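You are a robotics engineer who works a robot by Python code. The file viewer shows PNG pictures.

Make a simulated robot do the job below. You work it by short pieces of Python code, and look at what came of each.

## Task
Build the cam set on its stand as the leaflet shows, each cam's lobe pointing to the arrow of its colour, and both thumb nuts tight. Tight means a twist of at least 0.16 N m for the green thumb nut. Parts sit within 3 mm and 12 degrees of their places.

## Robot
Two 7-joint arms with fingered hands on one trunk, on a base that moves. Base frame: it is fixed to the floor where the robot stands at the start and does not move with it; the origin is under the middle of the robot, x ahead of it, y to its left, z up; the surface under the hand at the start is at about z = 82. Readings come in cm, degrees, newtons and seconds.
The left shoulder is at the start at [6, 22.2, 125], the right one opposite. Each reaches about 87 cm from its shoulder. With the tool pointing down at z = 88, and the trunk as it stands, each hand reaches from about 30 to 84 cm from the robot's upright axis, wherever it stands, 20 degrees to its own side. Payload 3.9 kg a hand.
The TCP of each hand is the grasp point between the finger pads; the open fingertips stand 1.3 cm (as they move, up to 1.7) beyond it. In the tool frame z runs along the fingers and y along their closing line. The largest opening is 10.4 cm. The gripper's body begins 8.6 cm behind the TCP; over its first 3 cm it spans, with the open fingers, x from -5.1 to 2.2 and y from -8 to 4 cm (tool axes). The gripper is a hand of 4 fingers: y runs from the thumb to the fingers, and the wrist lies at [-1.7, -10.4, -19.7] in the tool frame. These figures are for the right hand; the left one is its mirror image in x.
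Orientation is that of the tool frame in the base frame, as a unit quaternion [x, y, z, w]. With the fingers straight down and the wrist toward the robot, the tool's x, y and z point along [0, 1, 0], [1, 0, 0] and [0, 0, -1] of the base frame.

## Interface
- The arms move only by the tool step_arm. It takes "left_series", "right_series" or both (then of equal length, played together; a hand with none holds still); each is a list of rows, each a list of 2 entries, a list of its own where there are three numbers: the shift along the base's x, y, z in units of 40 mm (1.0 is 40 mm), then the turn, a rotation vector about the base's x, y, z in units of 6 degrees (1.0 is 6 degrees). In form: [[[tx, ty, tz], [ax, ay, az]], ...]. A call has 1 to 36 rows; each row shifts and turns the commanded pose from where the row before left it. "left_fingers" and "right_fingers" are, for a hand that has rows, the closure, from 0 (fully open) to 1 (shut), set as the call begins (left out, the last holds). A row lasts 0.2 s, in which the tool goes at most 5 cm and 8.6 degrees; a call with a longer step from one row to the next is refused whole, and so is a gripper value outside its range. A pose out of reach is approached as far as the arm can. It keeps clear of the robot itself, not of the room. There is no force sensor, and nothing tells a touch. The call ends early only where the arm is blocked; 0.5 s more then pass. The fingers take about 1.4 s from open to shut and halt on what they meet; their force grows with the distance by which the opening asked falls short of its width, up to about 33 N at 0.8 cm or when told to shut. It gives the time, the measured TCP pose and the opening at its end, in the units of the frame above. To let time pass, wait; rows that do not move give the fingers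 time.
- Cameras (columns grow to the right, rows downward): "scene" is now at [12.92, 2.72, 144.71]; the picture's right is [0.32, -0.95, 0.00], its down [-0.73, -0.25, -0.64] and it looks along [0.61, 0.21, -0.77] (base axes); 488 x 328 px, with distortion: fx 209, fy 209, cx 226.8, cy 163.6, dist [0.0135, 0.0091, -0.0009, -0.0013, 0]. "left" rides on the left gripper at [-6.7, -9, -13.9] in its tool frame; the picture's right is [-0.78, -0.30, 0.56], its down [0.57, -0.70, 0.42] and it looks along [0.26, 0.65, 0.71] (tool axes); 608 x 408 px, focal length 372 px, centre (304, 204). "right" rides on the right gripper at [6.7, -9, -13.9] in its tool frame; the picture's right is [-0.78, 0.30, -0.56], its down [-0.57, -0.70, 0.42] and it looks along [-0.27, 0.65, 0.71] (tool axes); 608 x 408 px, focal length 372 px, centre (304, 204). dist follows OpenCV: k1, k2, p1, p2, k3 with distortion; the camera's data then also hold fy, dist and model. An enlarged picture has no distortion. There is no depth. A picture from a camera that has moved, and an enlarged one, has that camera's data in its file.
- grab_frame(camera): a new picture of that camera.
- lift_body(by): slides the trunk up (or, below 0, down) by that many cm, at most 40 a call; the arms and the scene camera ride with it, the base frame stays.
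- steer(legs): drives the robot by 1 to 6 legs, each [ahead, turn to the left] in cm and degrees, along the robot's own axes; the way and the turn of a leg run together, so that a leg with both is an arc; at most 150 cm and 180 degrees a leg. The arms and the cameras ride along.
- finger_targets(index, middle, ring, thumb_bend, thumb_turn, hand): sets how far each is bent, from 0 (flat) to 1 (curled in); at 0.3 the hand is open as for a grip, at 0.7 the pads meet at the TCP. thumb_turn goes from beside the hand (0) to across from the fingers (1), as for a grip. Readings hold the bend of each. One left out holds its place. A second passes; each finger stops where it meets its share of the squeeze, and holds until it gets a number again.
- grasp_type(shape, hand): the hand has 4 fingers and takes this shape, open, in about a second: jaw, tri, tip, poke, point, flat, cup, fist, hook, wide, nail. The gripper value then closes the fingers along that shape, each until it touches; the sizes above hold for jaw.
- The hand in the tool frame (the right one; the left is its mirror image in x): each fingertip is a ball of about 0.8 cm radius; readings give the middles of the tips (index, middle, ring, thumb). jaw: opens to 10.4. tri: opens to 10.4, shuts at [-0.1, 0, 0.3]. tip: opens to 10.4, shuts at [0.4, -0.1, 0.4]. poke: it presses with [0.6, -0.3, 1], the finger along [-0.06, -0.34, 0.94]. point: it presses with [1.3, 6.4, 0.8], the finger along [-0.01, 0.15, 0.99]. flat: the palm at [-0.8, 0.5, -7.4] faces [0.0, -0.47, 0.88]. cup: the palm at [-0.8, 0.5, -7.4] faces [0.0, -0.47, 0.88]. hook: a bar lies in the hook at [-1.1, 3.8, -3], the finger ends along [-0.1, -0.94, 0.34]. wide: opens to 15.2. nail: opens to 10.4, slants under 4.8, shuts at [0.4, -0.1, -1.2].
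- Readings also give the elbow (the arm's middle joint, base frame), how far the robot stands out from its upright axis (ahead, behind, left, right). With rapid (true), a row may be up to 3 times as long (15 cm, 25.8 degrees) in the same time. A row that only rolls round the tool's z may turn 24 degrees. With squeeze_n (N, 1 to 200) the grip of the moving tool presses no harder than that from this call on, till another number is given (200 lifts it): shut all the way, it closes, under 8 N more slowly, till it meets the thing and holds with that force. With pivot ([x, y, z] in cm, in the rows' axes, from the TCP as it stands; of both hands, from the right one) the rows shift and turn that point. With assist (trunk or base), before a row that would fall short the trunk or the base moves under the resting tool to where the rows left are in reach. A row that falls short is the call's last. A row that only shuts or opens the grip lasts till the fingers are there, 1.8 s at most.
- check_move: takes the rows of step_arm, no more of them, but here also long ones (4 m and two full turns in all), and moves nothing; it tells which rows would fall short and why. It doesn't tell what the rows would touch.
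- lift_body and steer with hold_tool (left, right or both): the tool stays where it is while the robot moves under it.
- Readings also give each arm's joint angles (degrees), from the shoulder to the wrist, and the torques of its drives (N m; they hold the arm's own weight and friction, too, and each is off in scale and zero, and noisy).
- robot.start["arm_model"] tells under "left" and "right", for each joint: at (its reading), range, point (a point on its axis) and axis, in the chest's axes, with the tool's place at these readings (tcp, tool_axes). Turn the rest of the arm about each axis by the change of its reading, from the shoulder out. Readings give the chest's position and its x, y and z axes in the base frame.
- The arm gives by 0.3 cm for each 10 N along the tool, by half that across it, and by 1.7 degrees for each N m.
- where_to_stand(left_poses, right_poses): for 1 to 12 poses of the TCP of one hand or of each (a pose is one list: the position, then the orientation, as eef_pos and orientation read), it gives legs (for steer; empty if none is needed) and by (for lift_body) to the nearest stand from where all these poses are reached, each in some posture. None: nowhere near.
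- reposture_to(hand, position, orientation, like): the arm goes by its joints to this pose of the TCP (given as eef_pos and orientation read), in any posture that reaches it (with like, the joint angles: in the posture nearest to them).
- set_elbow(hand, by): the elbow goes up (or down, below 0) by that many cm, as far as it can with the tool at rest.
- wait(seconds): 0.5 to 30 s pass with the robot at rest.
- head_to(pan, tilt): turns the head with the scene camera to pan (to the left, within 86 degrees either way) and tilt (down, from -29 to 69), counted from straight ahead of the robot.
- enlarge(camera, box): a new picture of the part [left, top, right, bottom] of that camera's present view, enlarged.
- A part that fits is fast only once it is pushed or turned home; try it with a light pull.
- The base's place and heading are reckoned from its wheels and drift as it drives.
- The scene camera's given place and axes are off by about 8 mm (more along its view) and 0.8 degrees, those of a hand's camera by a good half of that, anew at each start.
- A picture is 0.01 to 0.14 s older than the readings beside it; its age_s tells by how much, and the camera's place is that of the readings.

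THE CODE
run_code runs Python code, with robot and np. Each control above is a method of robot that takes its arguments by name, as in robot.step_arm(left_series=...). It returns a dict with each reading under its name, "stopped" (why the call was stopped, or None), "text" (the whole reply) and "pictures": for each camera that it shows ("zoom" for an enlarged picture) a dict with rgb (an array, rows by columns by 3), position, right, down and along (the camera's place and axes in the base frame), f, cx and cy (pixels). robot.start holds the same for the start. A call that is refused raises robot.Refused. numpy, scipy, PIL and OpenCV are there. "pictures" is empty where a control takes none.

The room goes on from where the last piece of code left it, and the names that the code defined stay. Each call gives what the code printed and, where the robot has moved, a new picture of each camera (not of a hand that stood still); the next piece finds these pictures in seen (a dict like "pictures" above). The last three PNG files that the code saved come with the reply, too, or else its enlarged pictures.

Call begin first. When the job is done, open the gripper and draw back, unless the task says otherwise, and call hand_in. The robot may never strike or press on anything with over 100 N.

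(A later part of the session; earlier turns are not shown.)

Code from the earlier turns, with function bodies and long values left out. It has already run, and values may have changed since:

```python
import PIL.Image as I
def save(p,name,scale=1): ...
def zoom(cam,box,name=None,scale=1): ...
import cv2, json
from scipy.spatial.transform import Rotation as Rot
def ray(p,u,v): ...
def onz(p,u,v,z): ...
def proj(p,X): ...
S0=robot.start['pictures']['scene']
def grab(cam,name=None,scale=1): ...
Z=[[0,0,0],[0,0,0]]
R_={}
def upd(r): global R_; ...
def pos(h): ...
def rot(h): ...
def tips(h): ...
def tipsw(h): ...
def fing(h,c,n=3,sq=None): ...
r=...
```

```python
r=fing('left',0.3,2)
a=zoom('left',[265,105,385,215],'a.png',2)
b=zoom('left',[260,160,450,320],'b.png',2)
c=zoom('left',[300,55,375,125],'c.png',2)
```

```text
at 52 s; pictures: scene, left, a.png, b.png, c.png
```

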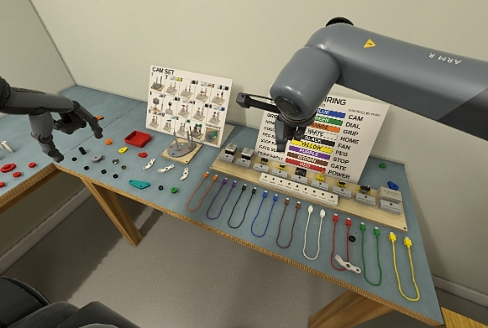

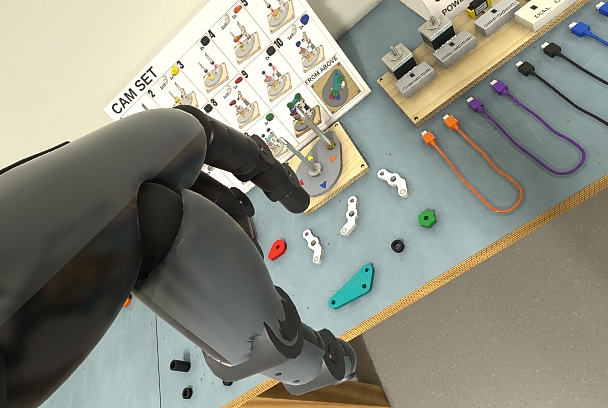

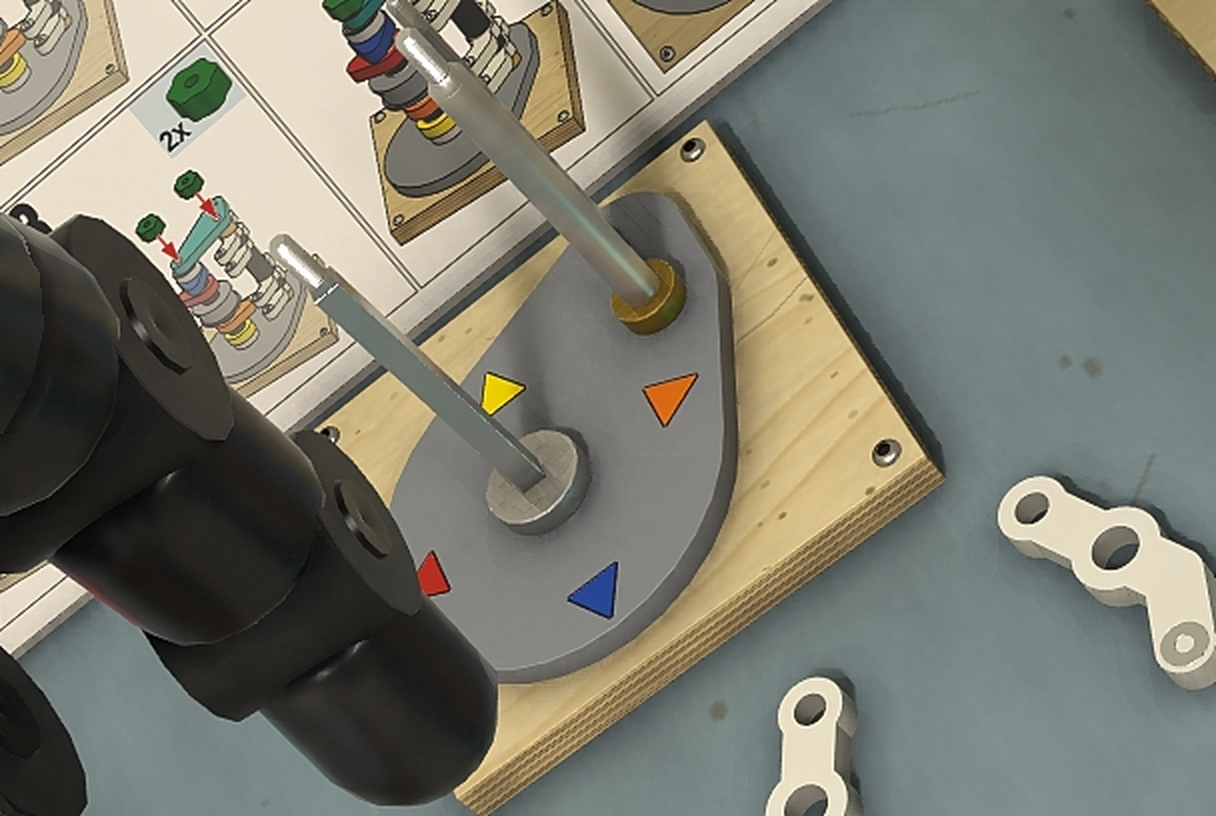

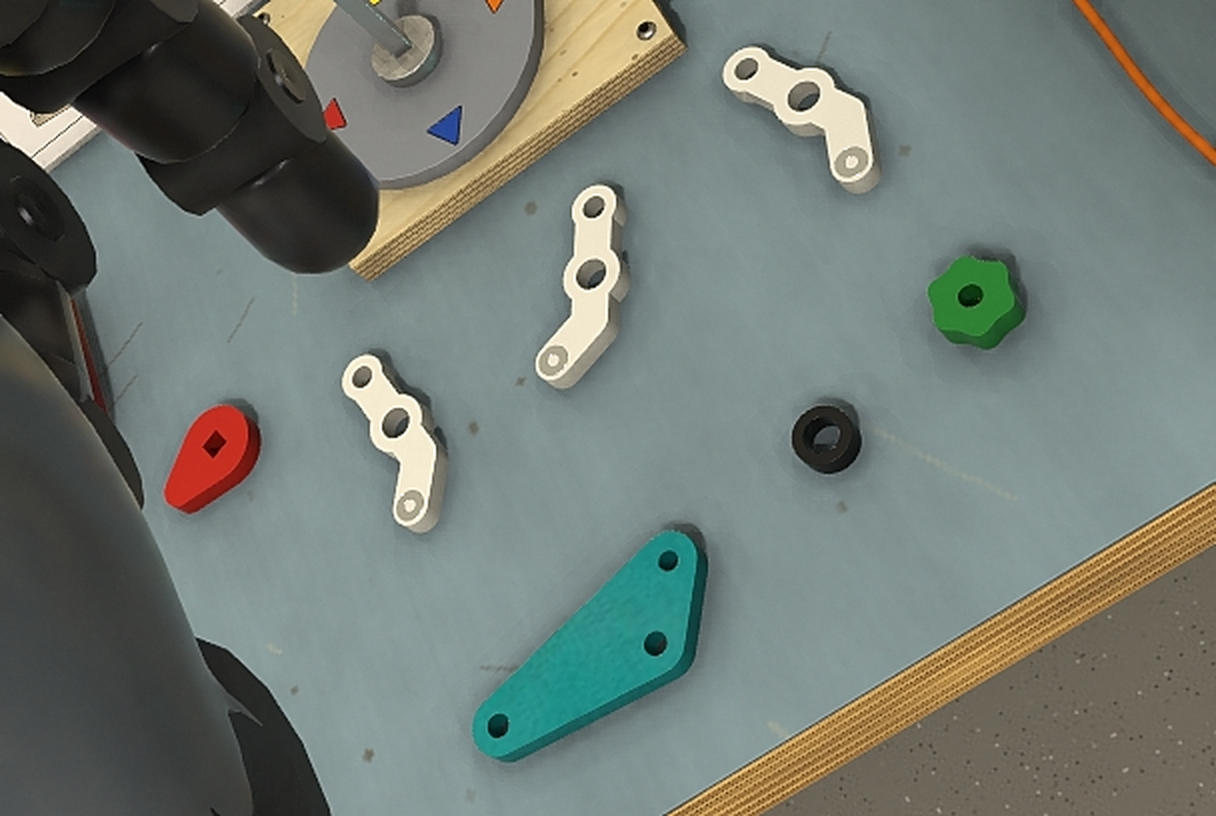

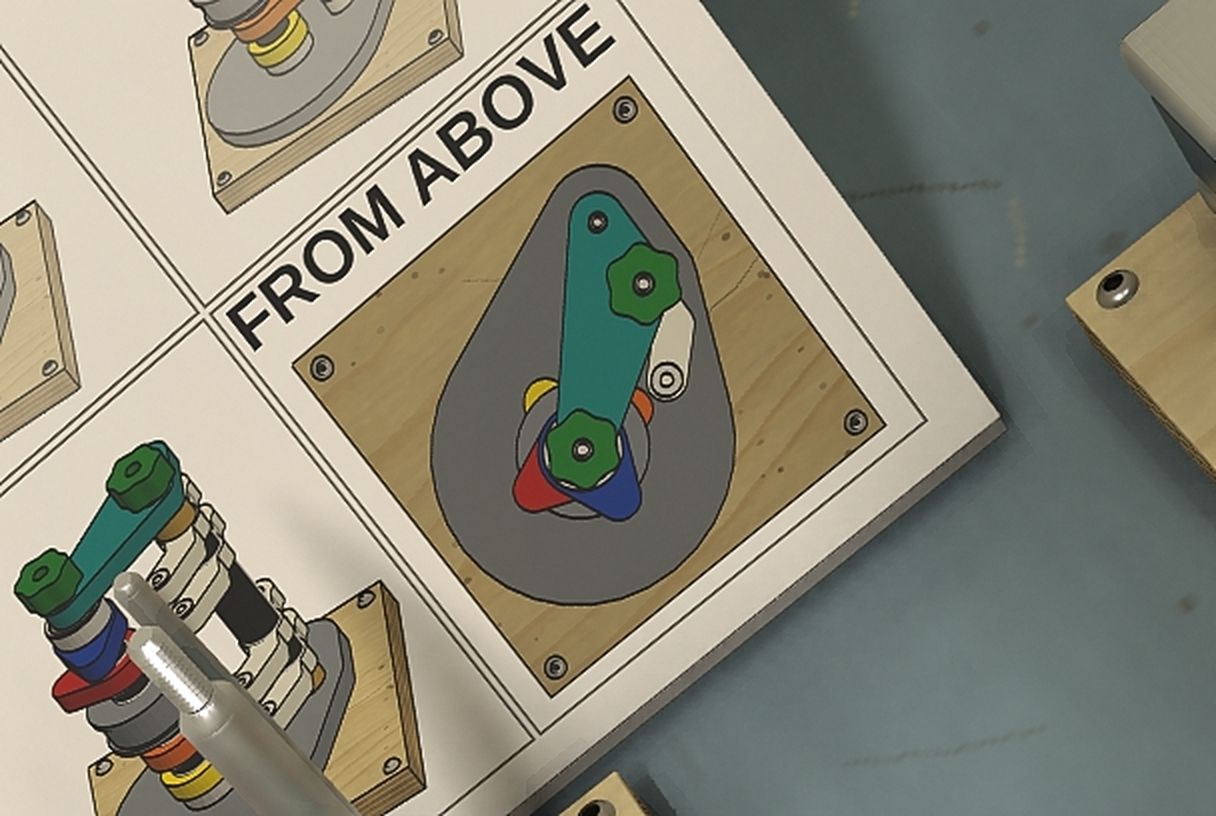

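```python
R0=Rot.from_matrix(np.array([[0,1,0],[1,0,0],[0,0,-1.]]).T)
def RY(yaw,ax=0,ay=0):
    return Rot.from_rotvec(np.radians([ax,ay,0]))*Rot.from_euler('z',yaw,degrees=True)*R0
def yaw_of(R):
    y=R.apply([0,1,0]); return np.degrees(np.arctan2(y[1],y[0]))
def rows_to(p0,Ra,p1,Rb,step=3.0,astep=6.0,nmin=1,ease=True):
    d=np.asarray(p1,float)-p0; w=np.degrees((Rb*Ra.inv()).as_rotvec())
    n=int(max(nmin,np.ceil(np.linalg.norm(d)/step),np.ceil(np.linalg.norm(w)/astep)))
    fr=np.ones(n)
    if ease and n>=3: fr=np.r_[0.5,np.ones(n-1),0.5]
    fr=fr/fr.sum()
    return [[(d*f/4).tolist(),(w*f/6).tolist()] for f in fr]
def play(h,rows,quiet=False,**kw):
    r=None
    for i in range(0,len(rows),36):
        r=upd(robot.step_arm(**{h+'_series':rows[i:i+36]},**kw))
        if r['stopped']:
            print('STOPPED',r['stopped']); break
    return r
def goto(h,p=None,R=None,step=3.0,astep=6.0,nmin=1,**kw):
    p=pos(h) if p is None else np.array(p,float); R=rot(h) if R is None else R
    r=play(h,rows_to(pos(h),rot(h),p,R,step,astep,nmin),**kw)
    e=np.linalg.norm(pos(h)-p); ea=np.degrees((rot(h)*R.inv()).magnitude())
    if e>0.25 or ea>1: print('goto off by',(pos(h)-p).round(2),round(ea,2))
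    return r
def chk(h,p,R,p0=None,Ra=None):
    rows=rows_to(pos(h),rot(h),np.array(p,float),R,5,8.5,ease=False)
    r=robot.check_move(**{h+'_series':rows}); return r['text']
def st():
    for h in ('left','right'):
        print(h,pos(h),'yaw %.1f'%yaw_of(rot(h)),'z',rot(h).apply([0,0,1]).round(3),'w',R_[h+'_grip_width'],R_[h+'_shape'],'q',R_[h+'_joint angles'],'elbow',R_[h+'_elbow'])
    print('t',R_['time'],'base',R_['robot x, y, heading'],'chest',R_['chest position'])
upd(robot.grasp_type(shape='nail',hand='right')); fing('right',0.7,2)
print(chk('right',[52,-5,105],RY(20)))
print(chk('right',[52,-15,100],RY(60)))
print(chk('right',[52,-15,100],RY(-30)))
r=goto('right',[52,-5,108],RY(0)); st()
print(r['text'])
```

```text
every row is in reach
right fingertips at the last pose, as now bent (base frame): [[53.8, -3.4, 106.2], [52.0, -6.2, 109.6], [52.4, -8.1, 110.4], [49.8, -5.8, 106.3]]
right hand would fall short: row 6, 7, 8 (row 6: joint 7 at its end (1 is at the shoulder); short by 0.4 cm and 1.0 degrees; another posture of the arm reaches the last pose; with assist the robot looks for a place from which the rows are in reach)
right fingertips at the last pose, as now bent (base frame): [[52.3, -12.6, 101.3], [52.8, -15.9, 104.7], [54.3, -17.1, 105.5], [50.8, -17.1, 101.4]]
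every row is in reach
right fingertips at the last pose, as now bent (base frame): [[54.4, -15.3, 101.2], [51.1, -15.8, 104.6], [49.9, -17.3, 105.4], [49.9, -13.8, 101.3]]
left [ 32.64  48.49 116.72] yaw 0.1 z [ 0.  0. -1.] w 7.3 nail q [-28.4, 54.1, 65.6, 137.4, 84.1, -97.5, 9.3] elbow [-3.25, 46.82, 112.01]
right [ 52.08  -4.95 108.08] yaw 0.0 z [ 0.003  0.    -1.   ] w 3.12 nail q [83.1, 61.0, -68.5, 113.2, -117.1, 78.9, -107.0] elbow [31.67, -39.91, 130.27]
t 56.3 base [-0.09, -0.08, -0.1] chest [-0.05, -0.03, 124.7]
time: 56.3
left_eef_pos: [32.64, 48.49, 116.72]
left_orientation: [0.707, 0.708, 0.0, 0.0]
left_grip_width: 7.3
left_shape: nail
left_bend: [0.43, 0.93, 0.95, 0.42, 0.99]
left_fingertips: [[-1.04, 4.34, 0.58], [1.15, -0.42, -4.58], [3.01, -0.67, -5.32], [-0.02, -4.45, 0.3]]
left_joint angles: [-28.4, 54.1, 65.6, 137.4, 84.1, -97.5, 9.3]
left_joint torques: [0.91, 14.85, 7.82, 1.16, -0.71, 0.88, 0.14]
left_elbow: [-3.25, 46.82, 112.01]
right_eef_pos: [52.08, -4.95, 108.08]
right_orientation: [0.707, 0.707, 0.001, 0.001]
right_grip_width: 3.12
right_shape: nail
right_bend: [0.7, 0.93, 0.95, 0.5, 1.0]
right_fingertips: [[0.95, 2.25, -1.22], [-1.09, -0.43, -4.58], [-3.0, -0.63, -5.36], [-0.05, -2.27, -1.31]]
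right_joint angles: [83.1, 61.0, -68.5, 113.2, -117.1, 78.9, -107.0]
right_joint torques: [15.31, 3.09, 9.0, -0.88, 0.24, -0.12, -0.02]
right_elbow: [31.67, -39.91, 130.27]
right joints allow a turn about the tool's z of: [310.0, -40.0]
trunk travel left (down, up): [-70.0, 24.0]
robot x, y, heading: [-0.09, -0.08, -0.1]
stands out: [58.5, 23.5, 54.1, 45.8]
chest position: [-0.05, -0.03, 124.7]
chest axes: [[1.0, -0.0001, -0.0001], [0.0001, 1.0, -0.0003], [0.0001, 0.0003, 1.0]]
head pan, tilt: [25.0, 45.0]
at 56 s; pictures: scene, right
```

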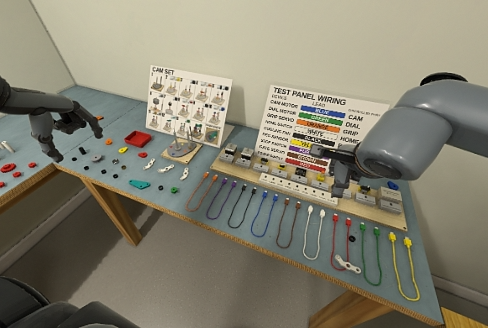

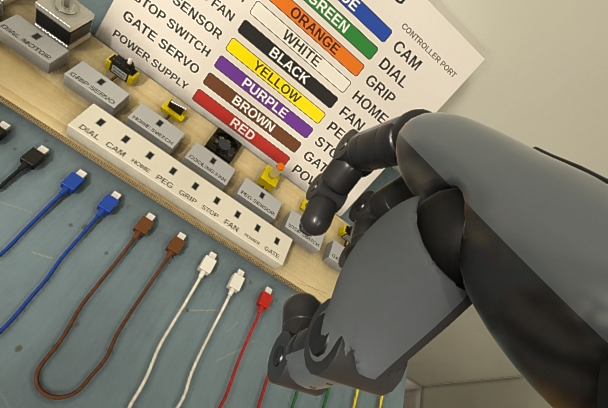

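```python
def big(cam):
    # 2x picture from four enlargements
    W,H=(488,328) if cam=='scene' else (608,408)
    out=np.zeros((2*H,2*W,3),'uint8'); ps=[]
    for j in (0,1):
        for i in (0,1):
            p=zoom(cam,[i*W//2,j*H//2,(i+1)*W//2,(j+1)*H//2]); ps.append(p)
            out[j*H:(j+1)*H,i*W:(i+1)*W]=p['rgb']
    q=dict(ps[0]); q['rgb']=out; q['sub']=[(p['f'],p['cx'],p['cy']) for p in ps]
    return q
CV=[]
for p,R in [([52,-5,108],RY(0)),([55,-12,103],RY(30)),([52,5,104],RY(-30)),([55,12,106],RY(-55)),([50,-5,112],RY(-10,15,0)),([50,-8,104],RY(10,-15,-15)),([56,-5,110],RY(0,0,20)),([56,-2,100],RY(-15,10,10)),([48,-15,108],RY(25,0,-15))]:
    t=chk('right',p,R)
    if not t.startswith('every'): print(p,t[:150]); continue
    goto('right',p,R); upd(robot.wait(seconds=0.5))
    q=big('right'); q['tp']=pos('right'); q['tR']=rot('right'); CV.append(q)
print(q['sub'],q['position'],q['tp'],q['right'],q['down'],q['along'])
save(CV[-1],'a.png')
```

```text
goto off by [-0.23 -0.12  0.05] 0.46
[(743.7, 608.0, 408.0), (743.7, 0.0, 408.0), (743.7, 608.0, 0.0), (743.7, 0.0, 0.0)] [ 33.59 -12.61 118.54] [ 47.84 -14.93 108.02] [ 0.4286 -0.5757  0.6963] [-0.2687 -0.8171 -0.5101] [ 0.8626  0.0316 -0.5049]
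at 77 s; pictures: scene, right, a.png
```

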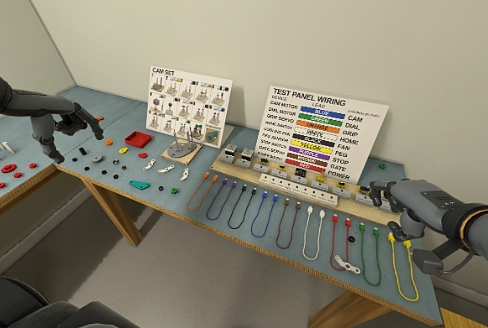

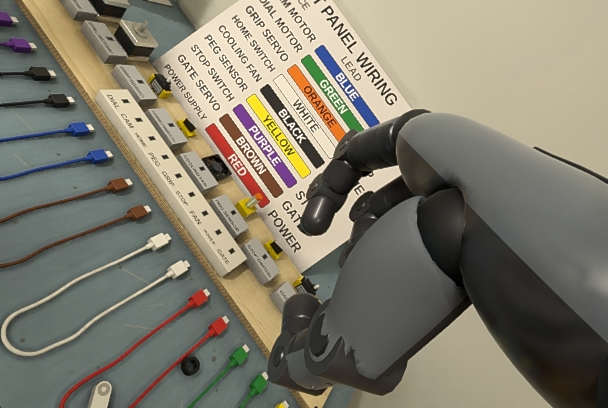

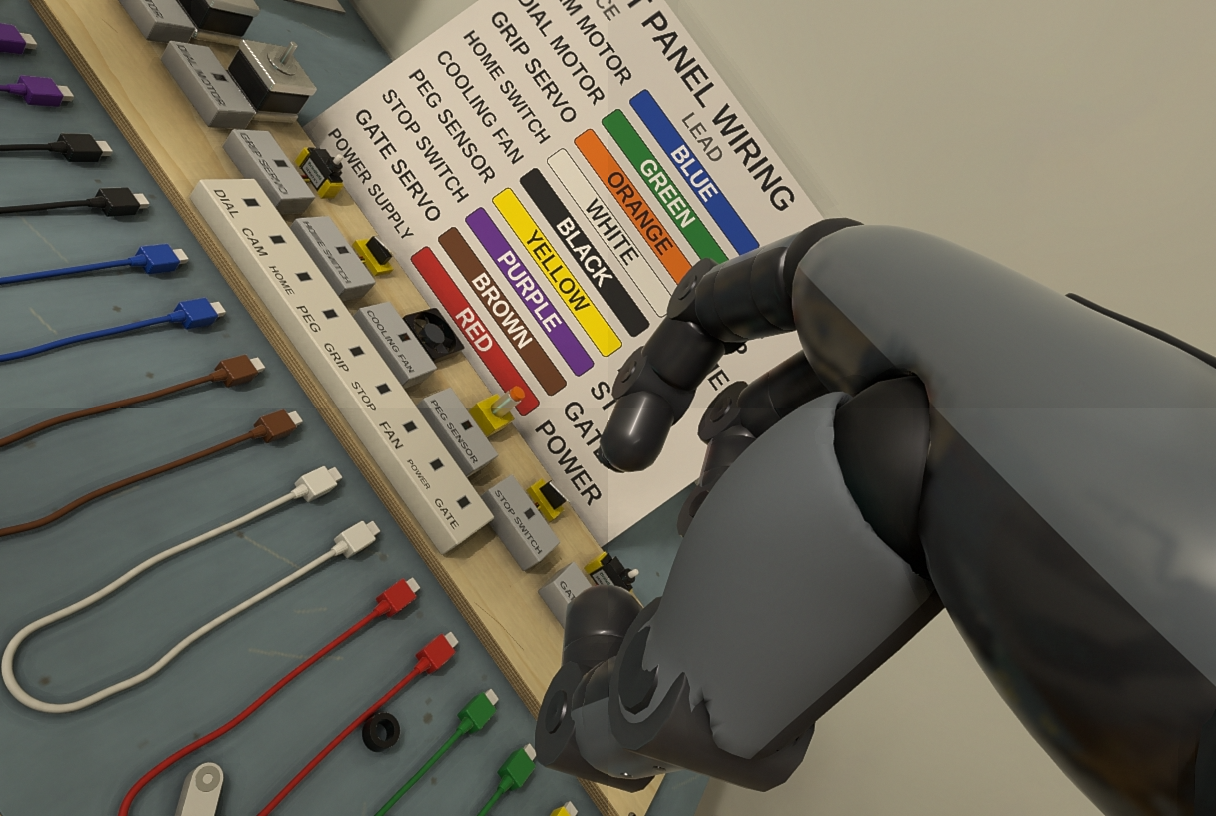

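```python
from scipy.optimize import least_squares
def camR(p):
    M=np.array([p['right'],p['down'],p['along']],float).T
    U,_,Vt=np.linalg.svd(M); return U@Vt
def corr(p,x):
    q=dict(p); M=camR(p)
    q['position']=np.array(p['position'])+M@x[:3]
    M2=M@Rot.from_rotvec(x[3:6]).as_matrix()
    q['right'],q['down'],q['along']=M2.T
    return q
def handmask(h):
    m=np.full((816,1216),255,'uint8')
    poly=np.array([[520,816],[520,700],[560,560],[590,420],[610,330],[680,240],[830,200],[1216,300],[1216,816]])
    if h=='left': poly[:,0]=1216-poly[:,0]
    cv2.fillPoly(m,[poly.astype('int32')],0); return m
sift=cv2.SIFT_create(4000)
def feats(p,mask):
    g=cv2.cvtColor(p['rgb'],cv2.COLOR_RGB2GRAY)
    k,d=sift.detectAndCompute(g,mask)
    return np.array([a.pt for a in k])+0.25,d   # SIFT has +0.25 bias; edge convention +0.5
def dirs(p,uv):
    if p.get('dist') is not None:
        K=np.array([[p['f'],0,p['cx']],[0,p['fy'],p['cy']],[0,0,1.]])
        xy=cv2.undistortPoints(uv[:,None].astype(float),K,np.array(p['dist'],float))[:,0]
    else: xy=(uv-[p['cx'],p['cy']])/p['f']
    d=np.c_[xy,np.ones(len(uv))]@camR(p).T
    return d/np.linalg.norm(d,axis=1)[:,None]
def epi(p,q,a,b):
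    da,db=dirs(p,a),dirs(q,b); t=np.array(q['position'])-np.array(p['position']); t/=np.linalg.norm(t)
    n=np.cross(t,da); s1=np.linalg.norm(n,axis=1); s2=np.linalg.norm(np.cross(t,db),axis=1)
    return (n*db).sum(1)/np.sqrt(s1**2+s2**2)*743
def matchall(V,F,thr=15):
    M=[]; bf=cv2.BFMatcher()
    for i in range(len(V)):
        for j in range(i+1,len(V)):
            m=[a for a,b in bf.knnMatch(F[i][1],F[j][1],k=2) if a.distance<0.7*b.distance]
            if len(m)<15: continue
            a=F[i][0][[x.queryIdx for x in m]]; b=F[j][0][[x.trainIdx for x in m]]
            ok=np.abs(epi(V[i],V[j],a,b))<thr
            if ok.sum()>10: M.append((i,j,a[ok],b[ok]))
    return M
F=[feats(p,handmask('right')) for p in CV]
M=matchall(CV,F); print(len(M),sum(len(m[2]) for m in M))
def res(x,V,M):
    W=[corr(p,x) for p in V]
    return np.concatenate([epi(W[i],W[j],a,b) for i,j,a,b in M])
s=least_squares(res,np.zeros(6),args=(CV,M),loss='cauchy',f_scale=0.5,x_scale=[1,1,1,.02,.02,.02])
print(s.x[:3],np.degrees(s.x[3:]),np.median(np.abs(res(np.zeros(6),CV,M))),np.median(np.abs(s.fun)))
CAL={'right':s.x.copy(),'left':np.zeros(6),'scene':np.zeros(6)}
for k in range(len(CV)):
    s2=least_squares(res,s.x,args=(CV,[m for m in M if k not in m[:2]]),loss='cauchy',f_scale=0.5,x_scale=[1,1,1,.02,.02,.02])
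    print(k,s2.x[:3].round(3),np.degrees(s2.x[3:]).round(3))
for p in CV:
    print(p['tR'].inv().apply(p['position']-p['tp']).round(3), np.degrees((p['tR'].inv()*Rot.from_matrix(camR(p))).as_rotvec()).round(2))
```

```text
36 11555
[-0.20482486  0.04811761 -0.58574492] [-0.03250746  0.40362478  0.07755105] 0.8805445057138891 0.7199553476446097
0 [-0.203  0.143 -0.537] [0.092 0.369 0.042]
1 [-0.304 -0.395 -0.272] [-0.427  0.49   0.17 ]
2 [-0.214  0.1   -0.708] [0.013 0.396 0.078]
3 [ 0.098  0.155 -0.237] [ 0.117  0.274 -0.124]
4 [ 0.08   0.23  -0.535] [-0.165 -0.087  0.152]
5 [-0.251  0.015 -0.79 ] [-0.07   0.551  0.42 ]
6 [-0.087 -0.118 -0.405] [-0.168  0.353  0.002]
7 [-0.261  0.227 -0.317] [0.202 0.454 0.162]
8 [-0.247 -0.27  -0.387] [-0.39   0.496  0.113]
[  6.63  -9.06 -14.01] [-36.06  47.05 139.82]
[  6.706  -8.966 -13.845] [-36.05  47.04 139.87]
[  6.737  -8.915 -14.042] [-36.08  47.13 139.86]
[  6.583  -8.924 -13.968] [-36.01  47.15 139.8 ]
[  6.628  -8.989 -13.901] [-36.02  47.16 139.77]
[  6.659  -8.96  -13.848] [-36.05  47.05 139.85]
[  6.765  -8.946 -13.918] [-36.02  47.04 139.85]
[  6.684  -9.01  -13.991] [-36.02  46.97 139.92]
[  6.696  -8.972 -13.92 ] [-35.96  46.83 139.74]
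at 77 s; pictures: none, as the robot has not moved
```

```python
def res2(x,V,M,sp=0.04,sr=np.radians(0.08),w=0.3):
    W=[corr(corr(p,x[:6]),x[6+6*k:12+6*k]) for k,p in enumerate(V)]
    e=np.concatenate([epi(W[i],W[j],a,b) for i,j,a,b in M])
    e=np.sign(e)*np.sqrt(np.log1p((e/0.4)**2))*w
    pr=(x[6:].reshape(-1,6)/np.r_[[sp]*3,[sr]*3]).ravel()
    return np.r_[e,pr,x[:3]/0.4,x[3:6]/np.radians(0.45)]
def calib(V,M):
    n=len(V)
    s=least_squares(res2,np.zeros(6+6*n),args=(V,M),x_scale=np.tile([1,1,1,.02,.02,.02],n+1))
    W=[corr(corr(p,s.x[:6]),s.x[6+6*k:12+6*k]) for k,p in enumerate(V)]
    e=np.concatenate([epi(W[i],W[j],a,b) for i,j,a,b in M])
    C=np.linalg.inv(s.jac.T@s.jac); sd=np.sqrt(np.diag(C))[:6]
    print('mount',s.x[:3].round(3),np.degrees(s.x[3:6]).round(3),'sd',sd[:3].round(3),np.degrees(sd[3:]).round(3),'med',np.median(np.abs(e)))
    X=s.x[6:].reshape(-1,6).copy(); X[:,3:]=np.degrees(X[:,3:]); print(X.round(3))
    return s,W
s,W=calib(CV,M)
for p,w in zip(CV,W):
    print(p['tR'].inv().apply(w['position']-p['tp']).round(3), np.degrees((p['tR'].inv()*Rot.from_matrix(camR(w))).as_rotvec()).round(2))
```

```text
mount [ 0.03   0.137 -0.291] [ 0.079  0.116 -0.075] sd [0.074 0.069 0.141] [0.098 0.086 0.113] med 0.08675012098872856
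[[-0.03  -0.023  0.048 -0.003 -0.031 -0.036]
 [ 0.032 -0.01   0.008  0.029  0.014 -0.056]
 [-0.021  0.032  0.013 -0.08  -0.049 -0.035]
 [-0.018 -0.03   0.001  0.036 -0.059  0.029]
 [ 0.024  0.011 -0.038 -0.045  0.054  0.041]
 [ 0.013  0.013 -0.036  0.022  0.075 -0.033]
 [ 0.003  0.03   0.025 -0.064 -0.008 -0.004]
 [ 0.008  0.004 -0.027  0.058  0.026 -0.01 ]
 [-0.009 -0.026  0.002  0.05  -0.019  0.103]]
[  6.629  -9.297 -14.135] [-36.17  47.12 139.67]
[  6.66   -9.22  -14.028] [-36.21  47.15 139.67]
[  6.706  -9.211 -14.173] [-36.19  47.1  139.76]
[  6.589  -9.184 -14.136] [-36.05  47.28 139.68]
[  6.588  -9.29  -14.102] [-36.24  47.25 139.7 ]
[  6.627  -9.264 -14.042] [-36.29  47.19 139.67]
[  6.714  -9.226 -14.055] [-36.18  47.06 139.76]
[  6.658  -9.304 -14.18 ] [-36.17  47.14 139.75]
[  6.693  -9.231 -14.092] [-36.03  47.04 139.68]
at 77 s; pictures: none, as the robot has not moved
```

```python
CAL['right']=s.x[:6].copy()
def tri(rays):
    A=np.zeros((3,3)); b=np.zeros(3)
    for o,d in rays:
        P=np.eye(3)-np.outer(d,d); A+=P; b+=P@o
    X=np.linalg.solve(A,b)
    return X,np.array([np.linalg.norm(np.cross(X-o,d)) for o,d in rays])
def cloud(W,M):
    P=[]
    for i,j,a,b in M:
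        ok=np.abs(epi(W[i],W[j],a,b))<0.3
        da,db=dirs(W[i],a[ok]),dirs(W[j],b[ok])
        for u,v in zip(da,db):
            if u@v<np.cos(np.radians(12)): P.append(tri([(W[i]['position'],u),(W[j]['position'],v)])[0])
    return np.array(P)
P=cloud(W,M)
q=P[(P[:,2]<82.4)&(P[:,2]>81)]
print(len(q),np.histogram(q[:,2],bins=14,range=(81,82.4)))
L=P[(P[:,2]>89)&(P[:,0]>76)&(P[:,0]<100)]
c=np.linalg.lstsq(np.c_[np.ones(len(L)),L[:,1],L[:,2]-82],L[:,0],rcond=None)[0]; print('leaflet plane',c,np.percentile(L[:,1],[1,99]),np.percentile(L[:,2],99))
for z in (10,20,30): print(onz(S0,220,311,z).round(1),onz(S0,196,320,z).round(1))
q4=RY(40).as_quat().tolist()
r=robot.where_to_stand(right_poses=[[96.9,-29.2,82]+q4,[96.9,-29.2,95]+q4,[85.8,-32,82]+q4]); print(r['text'])
r=robot.where_to_stand(right_poses=[[96.9,-29.2,82]+q4,[55,38,82]+RY(60).as_quat().tolist()]); print(r['text'])
```

```text
90 (array([ 0,  1,  0,  0,  0,  1,  3,  1, 12, 50,  7,  3,  5,  7]), array([81. , 81.1, 81.2, 81.3, 81.4, 81.5, 81.6, 81.7, 81.8, 81.9, 82. ,
       82.1, 82.2, 82.3, 82.4]))
leaflet plane [ 8.11048219e+01 -1.30079431e-02  5.75861053e-01] [-12.72782661  15.89924422] 105.32876705062452
[22.5  9.7 10. ] [15.1 20.1 10. ]
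[21.8  9.2 20. ] [14.9 18.8 20. ]
[21.1  8.6 30. ] [14.7 17.5 30. ]
legs: [[37.5, 0.0]]
by: -10.0
legs: [[30.0, 0.0], [0.0, 15.0]]
by: -10.0
at 77 s; pictures: scene
```

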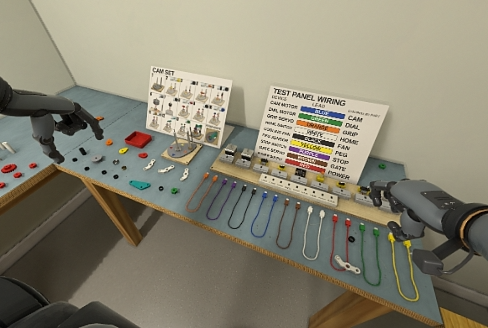

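```python
goto('right',[46,-8,110],RY(-60))
print(chk('right',[46,-8,110],RY(-165)))
goto('right',[46,-8,110],RY(-165)); st()
PB=grab('right')
```

```text
every row is in reach
right fingertips at the last pose, as now bent (base frame): [[44.1, -9.4, 111.2], [46.1, -6.8, 114.6], [45.9, -4.9, 115.4], [48.3, -7.4, 111.3]]
left [ 32.61  48.44 116.74] yaw 0.1 z [-0.     0.003 -1.   ] w 7.3 nail q [-28.8, 53.3, 65.0, 137.8, 83.4, -97.0, 9.0] elbow [-3.45, 46.38, 112.4]
right [ 46.1   -7.94 109.9 ] yaw -165.0 z [-0.005 -0.004 -1.   ] w 3.12 nail q [111.2, 43.9, -114.0, 80.4, -38.8, 100.5, 27.6] elbow [34.69, -28.92, 138.95]
t 85.1 base [-0.09, -0.08, -0.1] chest [0.06, -0.01, 125.19]
at 85 s; pictures: scene, right
```

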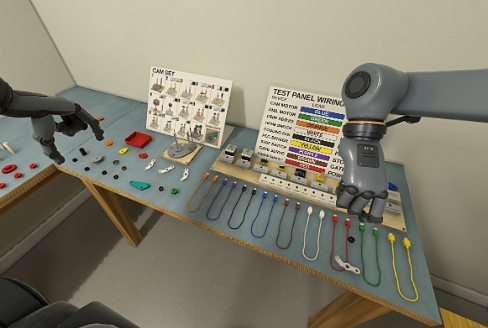

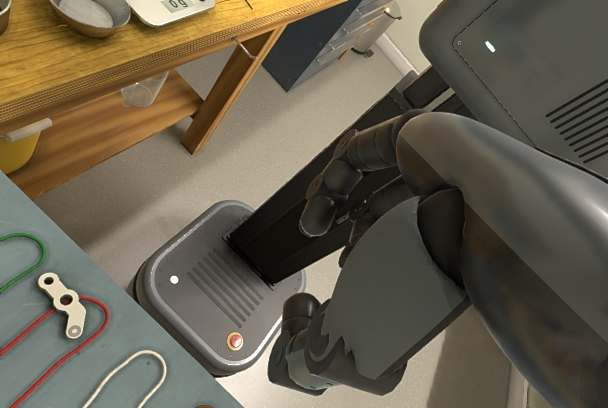

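```python
save(big('right'),'a.png'); PB=corr(big('right'),CAL['right'])
goto('right',[46,8,110],RY(-170,0,10)); 
PB2=corr(big('right'),CAL['right']); save(PB2,'b.png'); st()
```

```text
left [ 32.61  48.45 116.74] yaw 0.1 z [-0.     0.003 -1.   ] w 7.3 nail q [-28.6, 53.8, 65.4, 137.6, 83.9, -97.4, 9.2] elbow [-3.18, 46.67, 112.23]
right [ 45.93   8.09 110.11] yaw -170.1 z [-0.174  0.001 -0.985] w 3.12 nail q [106.4, 12.2, -111.6, 45.0, -22.5, 112.3, 34.9] elbow [36.61, -14.28, 132.61]
t 87.0 base [-0.09, -0.08, -0.1] chest [0.05, -0.09, 125.02]
at 87 s; pictures: scene, right, a.png, b.png
```

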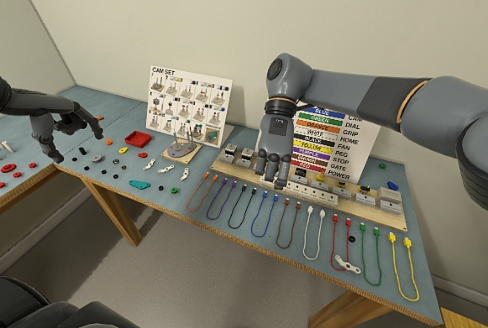

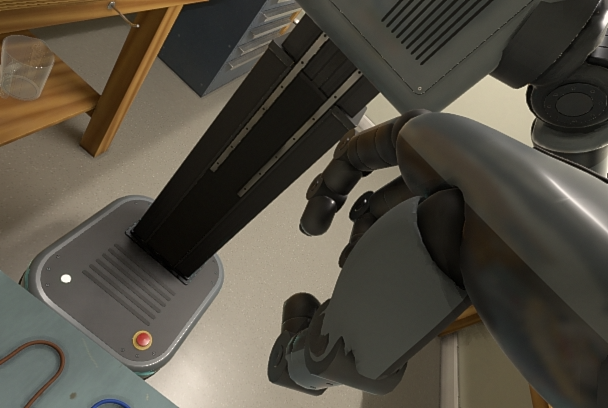

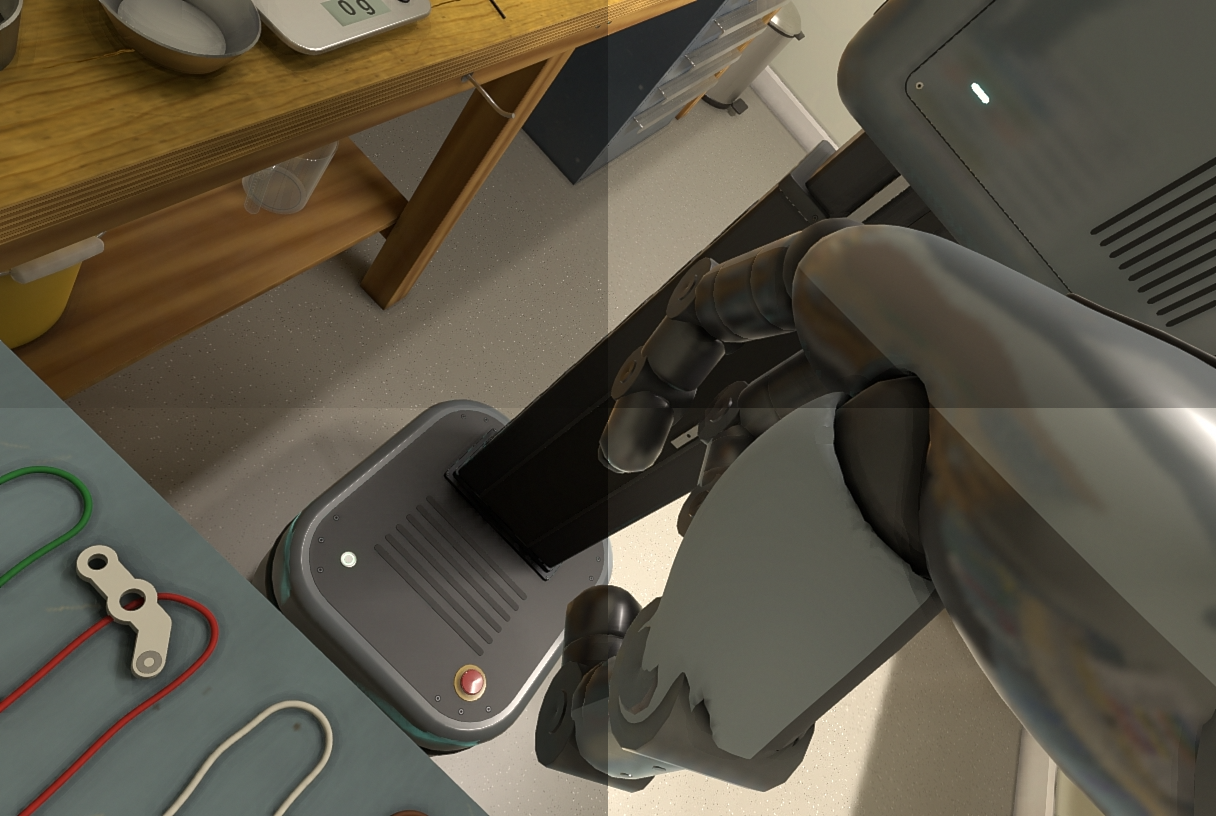

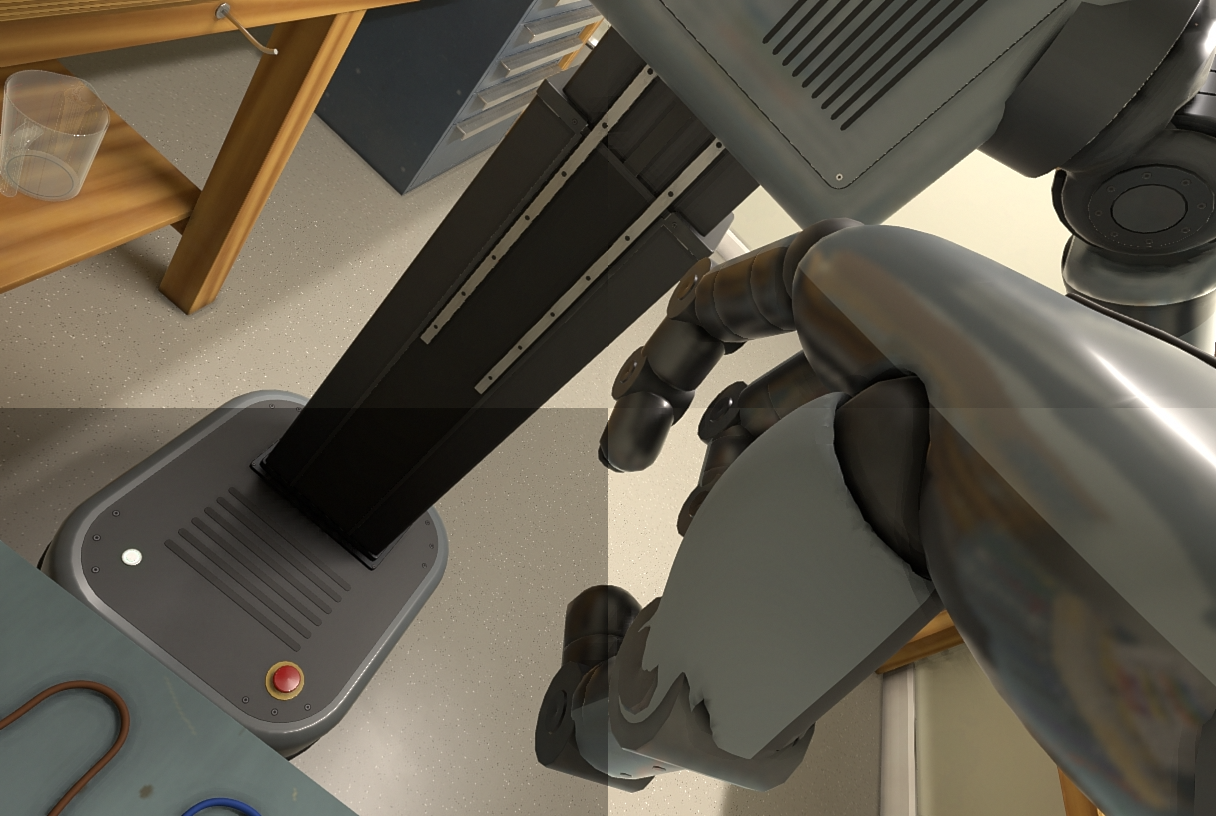

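```python
for n,a,b in [('estop',(472,681),(286,678)),('lamp',(348,560),(131,557)),('colL',(548,578),(374,567)),('colR',(446,475),(251,465)),('grill',(1093,234),(765,40)),('hook',(468,78),(222,11))]:
    X,e=tri([ray(PB,*a),ray(PB2,*b)]); print(n,X.round(1),e.round(2))
o,d=ray(PB2,838,176); print([(o+d*(x-o[0])/d[0]).round(1) for x in (10,12,14)])
o,d=ray(PB2,835,240); print([(o+d*(x-o[0])/d[0]).round(1) for x in (10,12,14)])
goto('right',[46,-8,110],RY(-80)); goto('right',[48,-15,108],RY(10)); st()
```

```text
estop [15.3 11.2 27.7] [0.04 0.04]
lamp [ 15.5 -11.8  27.1] [0.01 0.01]
colL [-4.4 10.8 27.3] [0.07 0.07]
colR [ -3.8 -11.2  27.5] [0.05 0.05]
grill [ 13.8   1.3 114.5] [0.19 0.19]
hook [ -8.4 -40.3  75.6] [0.01 0.01]
[array([ 10. ,  10. , 111.7]), array([ 12. ,   9.7, 112.1]), array([ 14. ,   9.4, 112.5])]
[array([ 10. ,  13. , 108.9]), array([ 12. ,  12.6, 109.5]), array([ 14. ,  12.2, 110. ])]
goto off by [-0.08 -0.27  0.03] 0.35
left [ 32.61  48.42 116.76] yaw 0.1 z [-0.     0.003 -1.   ] w 7.3 nail q [-28.7, 53.5, 65.2, 137.7, 83.6, -97.2, 9.1] elbow [-3.48, 46.8, 112.23]
right [ 47.92 -15.27 108.03] yaw 9.7 z [ 0.003  0.003 -1.   ] w 3.12 nail q [124.8, 85.8, -122.3, 126.5, -103.3, 45.3, -119.3] elbow [20.34, -44.14, 141.77]
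t 94.5 base [-0.09, -0.08, -0.1] chest [0.08, -0.12, 125.24]
at 94 s; pictures: scene, right
```

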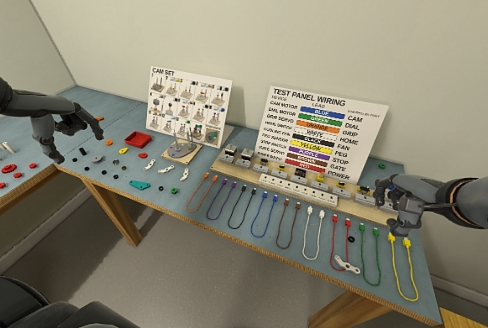

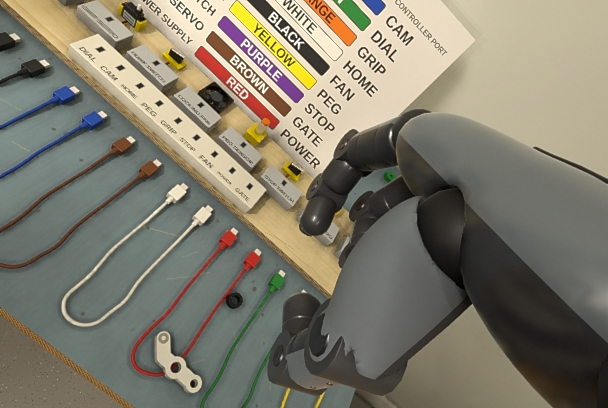

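```python
goto('left',[32,45,122],RY(0))
goto('right',[44,-25,112],RY(20))
r=upd(robot.steer(legs=[[32,0]])); print(r['stopped']); 
upd(robot.head_to(pan=-20,tilt=45)); st()
```

```text
None
left [ 63.98  44.93 121.97] yaw 0.0 z [ 0.     0.003 -1.   ] w 7.3 nail q [-29.0, 61.0, 73.0, 139.6, 92.6, -100.4, 17.9] elbow [29.95, 48.38, 115.58]
right [ 75.95 -24.98 112.05] yaw 20.1 z [ 0.003 -0.002 -1.   ] w 3.12 nail q [125.1, 118.8, -122.5, 129.8, -87.2, 50.8, -166.8] elbow [38.95, -50.07, 134.04]
t 100.9 base [32.0, -0.13, -0.2] chest [31.92, -0.11, 125.2]
at 101 s; pictures: scene, right, left
```

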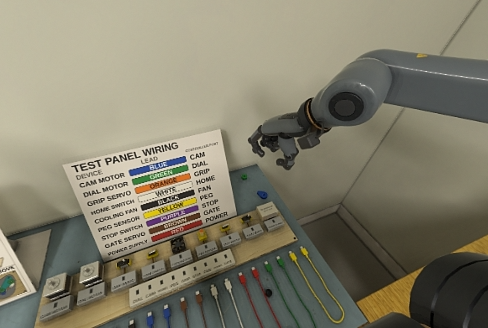

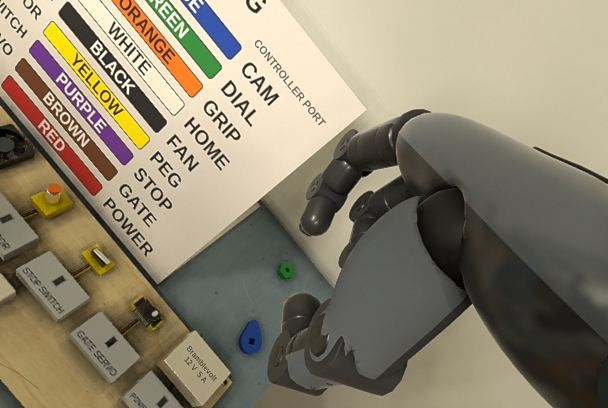

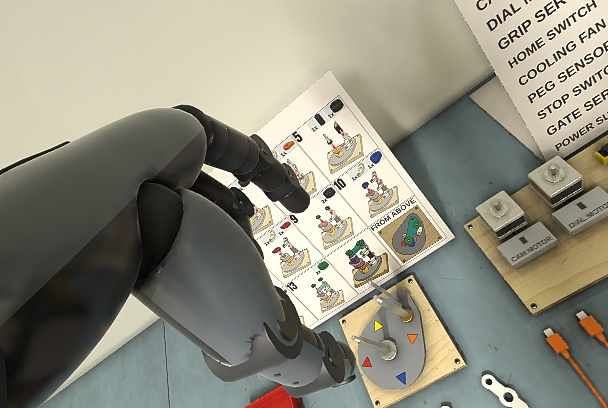

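```python
TZ=81.95
def look(cam,pts,pad=6,maxz=6.0):
    """enlarged, mount-corrected picture that covers world points pts"""
    p=corr(grab(cam),CAL[cam]); H,W=p['rgb'].shape[:2]
    uv=proj(p,np.array(pts,float).reshape(-1,3)); lo=uv.min(0)-pad; hi=uv.max(0)+pad
    c=(lo+hi)/2; w=max(hi[0]-lo[0],(hi[1]-lo[1])*W/H,W/maxz); w=min(w,W); h=w*H/W
    l=np.clip(c[0]-w/2,0,W-w); t=np.clip(c[1]-h/2,0,H-h)
    return corr(zoom(cam,[int(l),int(t),int(np.ceil(min(W,l+w))),int(np.ceil(min(H,t+h)))]),CAL[cam])
def boxpts(c,r,dz=(0,0)):
    return [[c[0]+a*r,c[1]+b*r,c[2]+z] for a in (-1,1) for b in (-1,1) for z in dz]
def ortho(p,c,r,ppc=None,grid=1.0,N=600):
    """top view, +x up, +y left; centre c=(x,y,z); half size r"""
    ppc=N/(2*r); a=(np.arange(N)+.5-N/2)/ppc
    X=np.stack([c[0]-a[:,None]+0*a[None],c[1]-a[None]+0*a[:,None],np.full((N,N),c[2])],-1)
    uv=(proj(p,X.reshape(-1,3))-.5).reshape(N,N,2).astype('float32')
    im=cv2.remap(np.asarray(p['rgb']),uv[...,0],uv[...,1],cv2.INTER_CUBIC)
    o=dict(raw=im.copy(),c=np.array(c,float),ppc=ppc,N=N)
    if grid:
        g=im.copy()
        for x in np.arange(np.ceil((c[0]-r)/grid),np.floor((c[0]+r)/grid)+1)*grid:
            v=int(round(N/2-(x-c[0])*ppc-.5)); cv2.line(g,(0,v),(N,v),(255,255,0),1); cv2.putText(im,'%g'%x,(2,v-2),0,0.45,(255,255,0),1); cv2.putText(g,'%g'%x,(2,v-2),0,0.45,(255,255,0),1)
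        for y in np.arange(np.ceil((c[1]-r)/grid),np.floor((c[1]+r)/grid)+1)*grid:
            u=int(round(N/2-(y-c[1])*ppc-.5)); cv2.line(g,(u,0),(u,N),(255,255,0),1); cv2.putText(im,'%g'%y,(u+2,12),0,0.45,(255,255,0),1); cv2.putText(g,'%g'%y,(u+2,12),0,0.45,(255,255,0),1)
        im=cv2.addWeighted(im,.7,g,.3,0)
    o['rgb']=im; return o
def o2w(o,u,v): return np.array([o['c'][0]-(v-o['N']/2)/o['ppc'],o['c'][1]-(u-o['N']/2)/o['ppc'],o['c'][2]])
def w2o(o,X): X=np.asarray(X); return np.stack([o['N']/2-(X[...,1]-o['c'][1])*o['ppc'],o['N']/2-(X[...,0]-o['c'][0])*o['ppc']],-1)
def tile(ims,name):
    ims=[i['rgb'] if isinstance(i,dict) else i for i in ims]; H=max(i.shape[0] for i in ims)
    I.fromarray(np.hstack([np.pad(i,((0,H-i.shape[0]),(0,4),(0,0))) for i in ims]).astype('uint8')).save(name)
p=look('right',boxpts([90,-28,TZ],13))
ps=look('scene',boxpts([90,-28,TZ],13))
tile([ortho(p,[90,-28,TZ],14,grid=2),ortho(ps,[90,-28,TZ],14,grid=2)],'a.png')
save(p,'b.png',2)
```

```text
at 101 s; pictures: a.png, b.png
```

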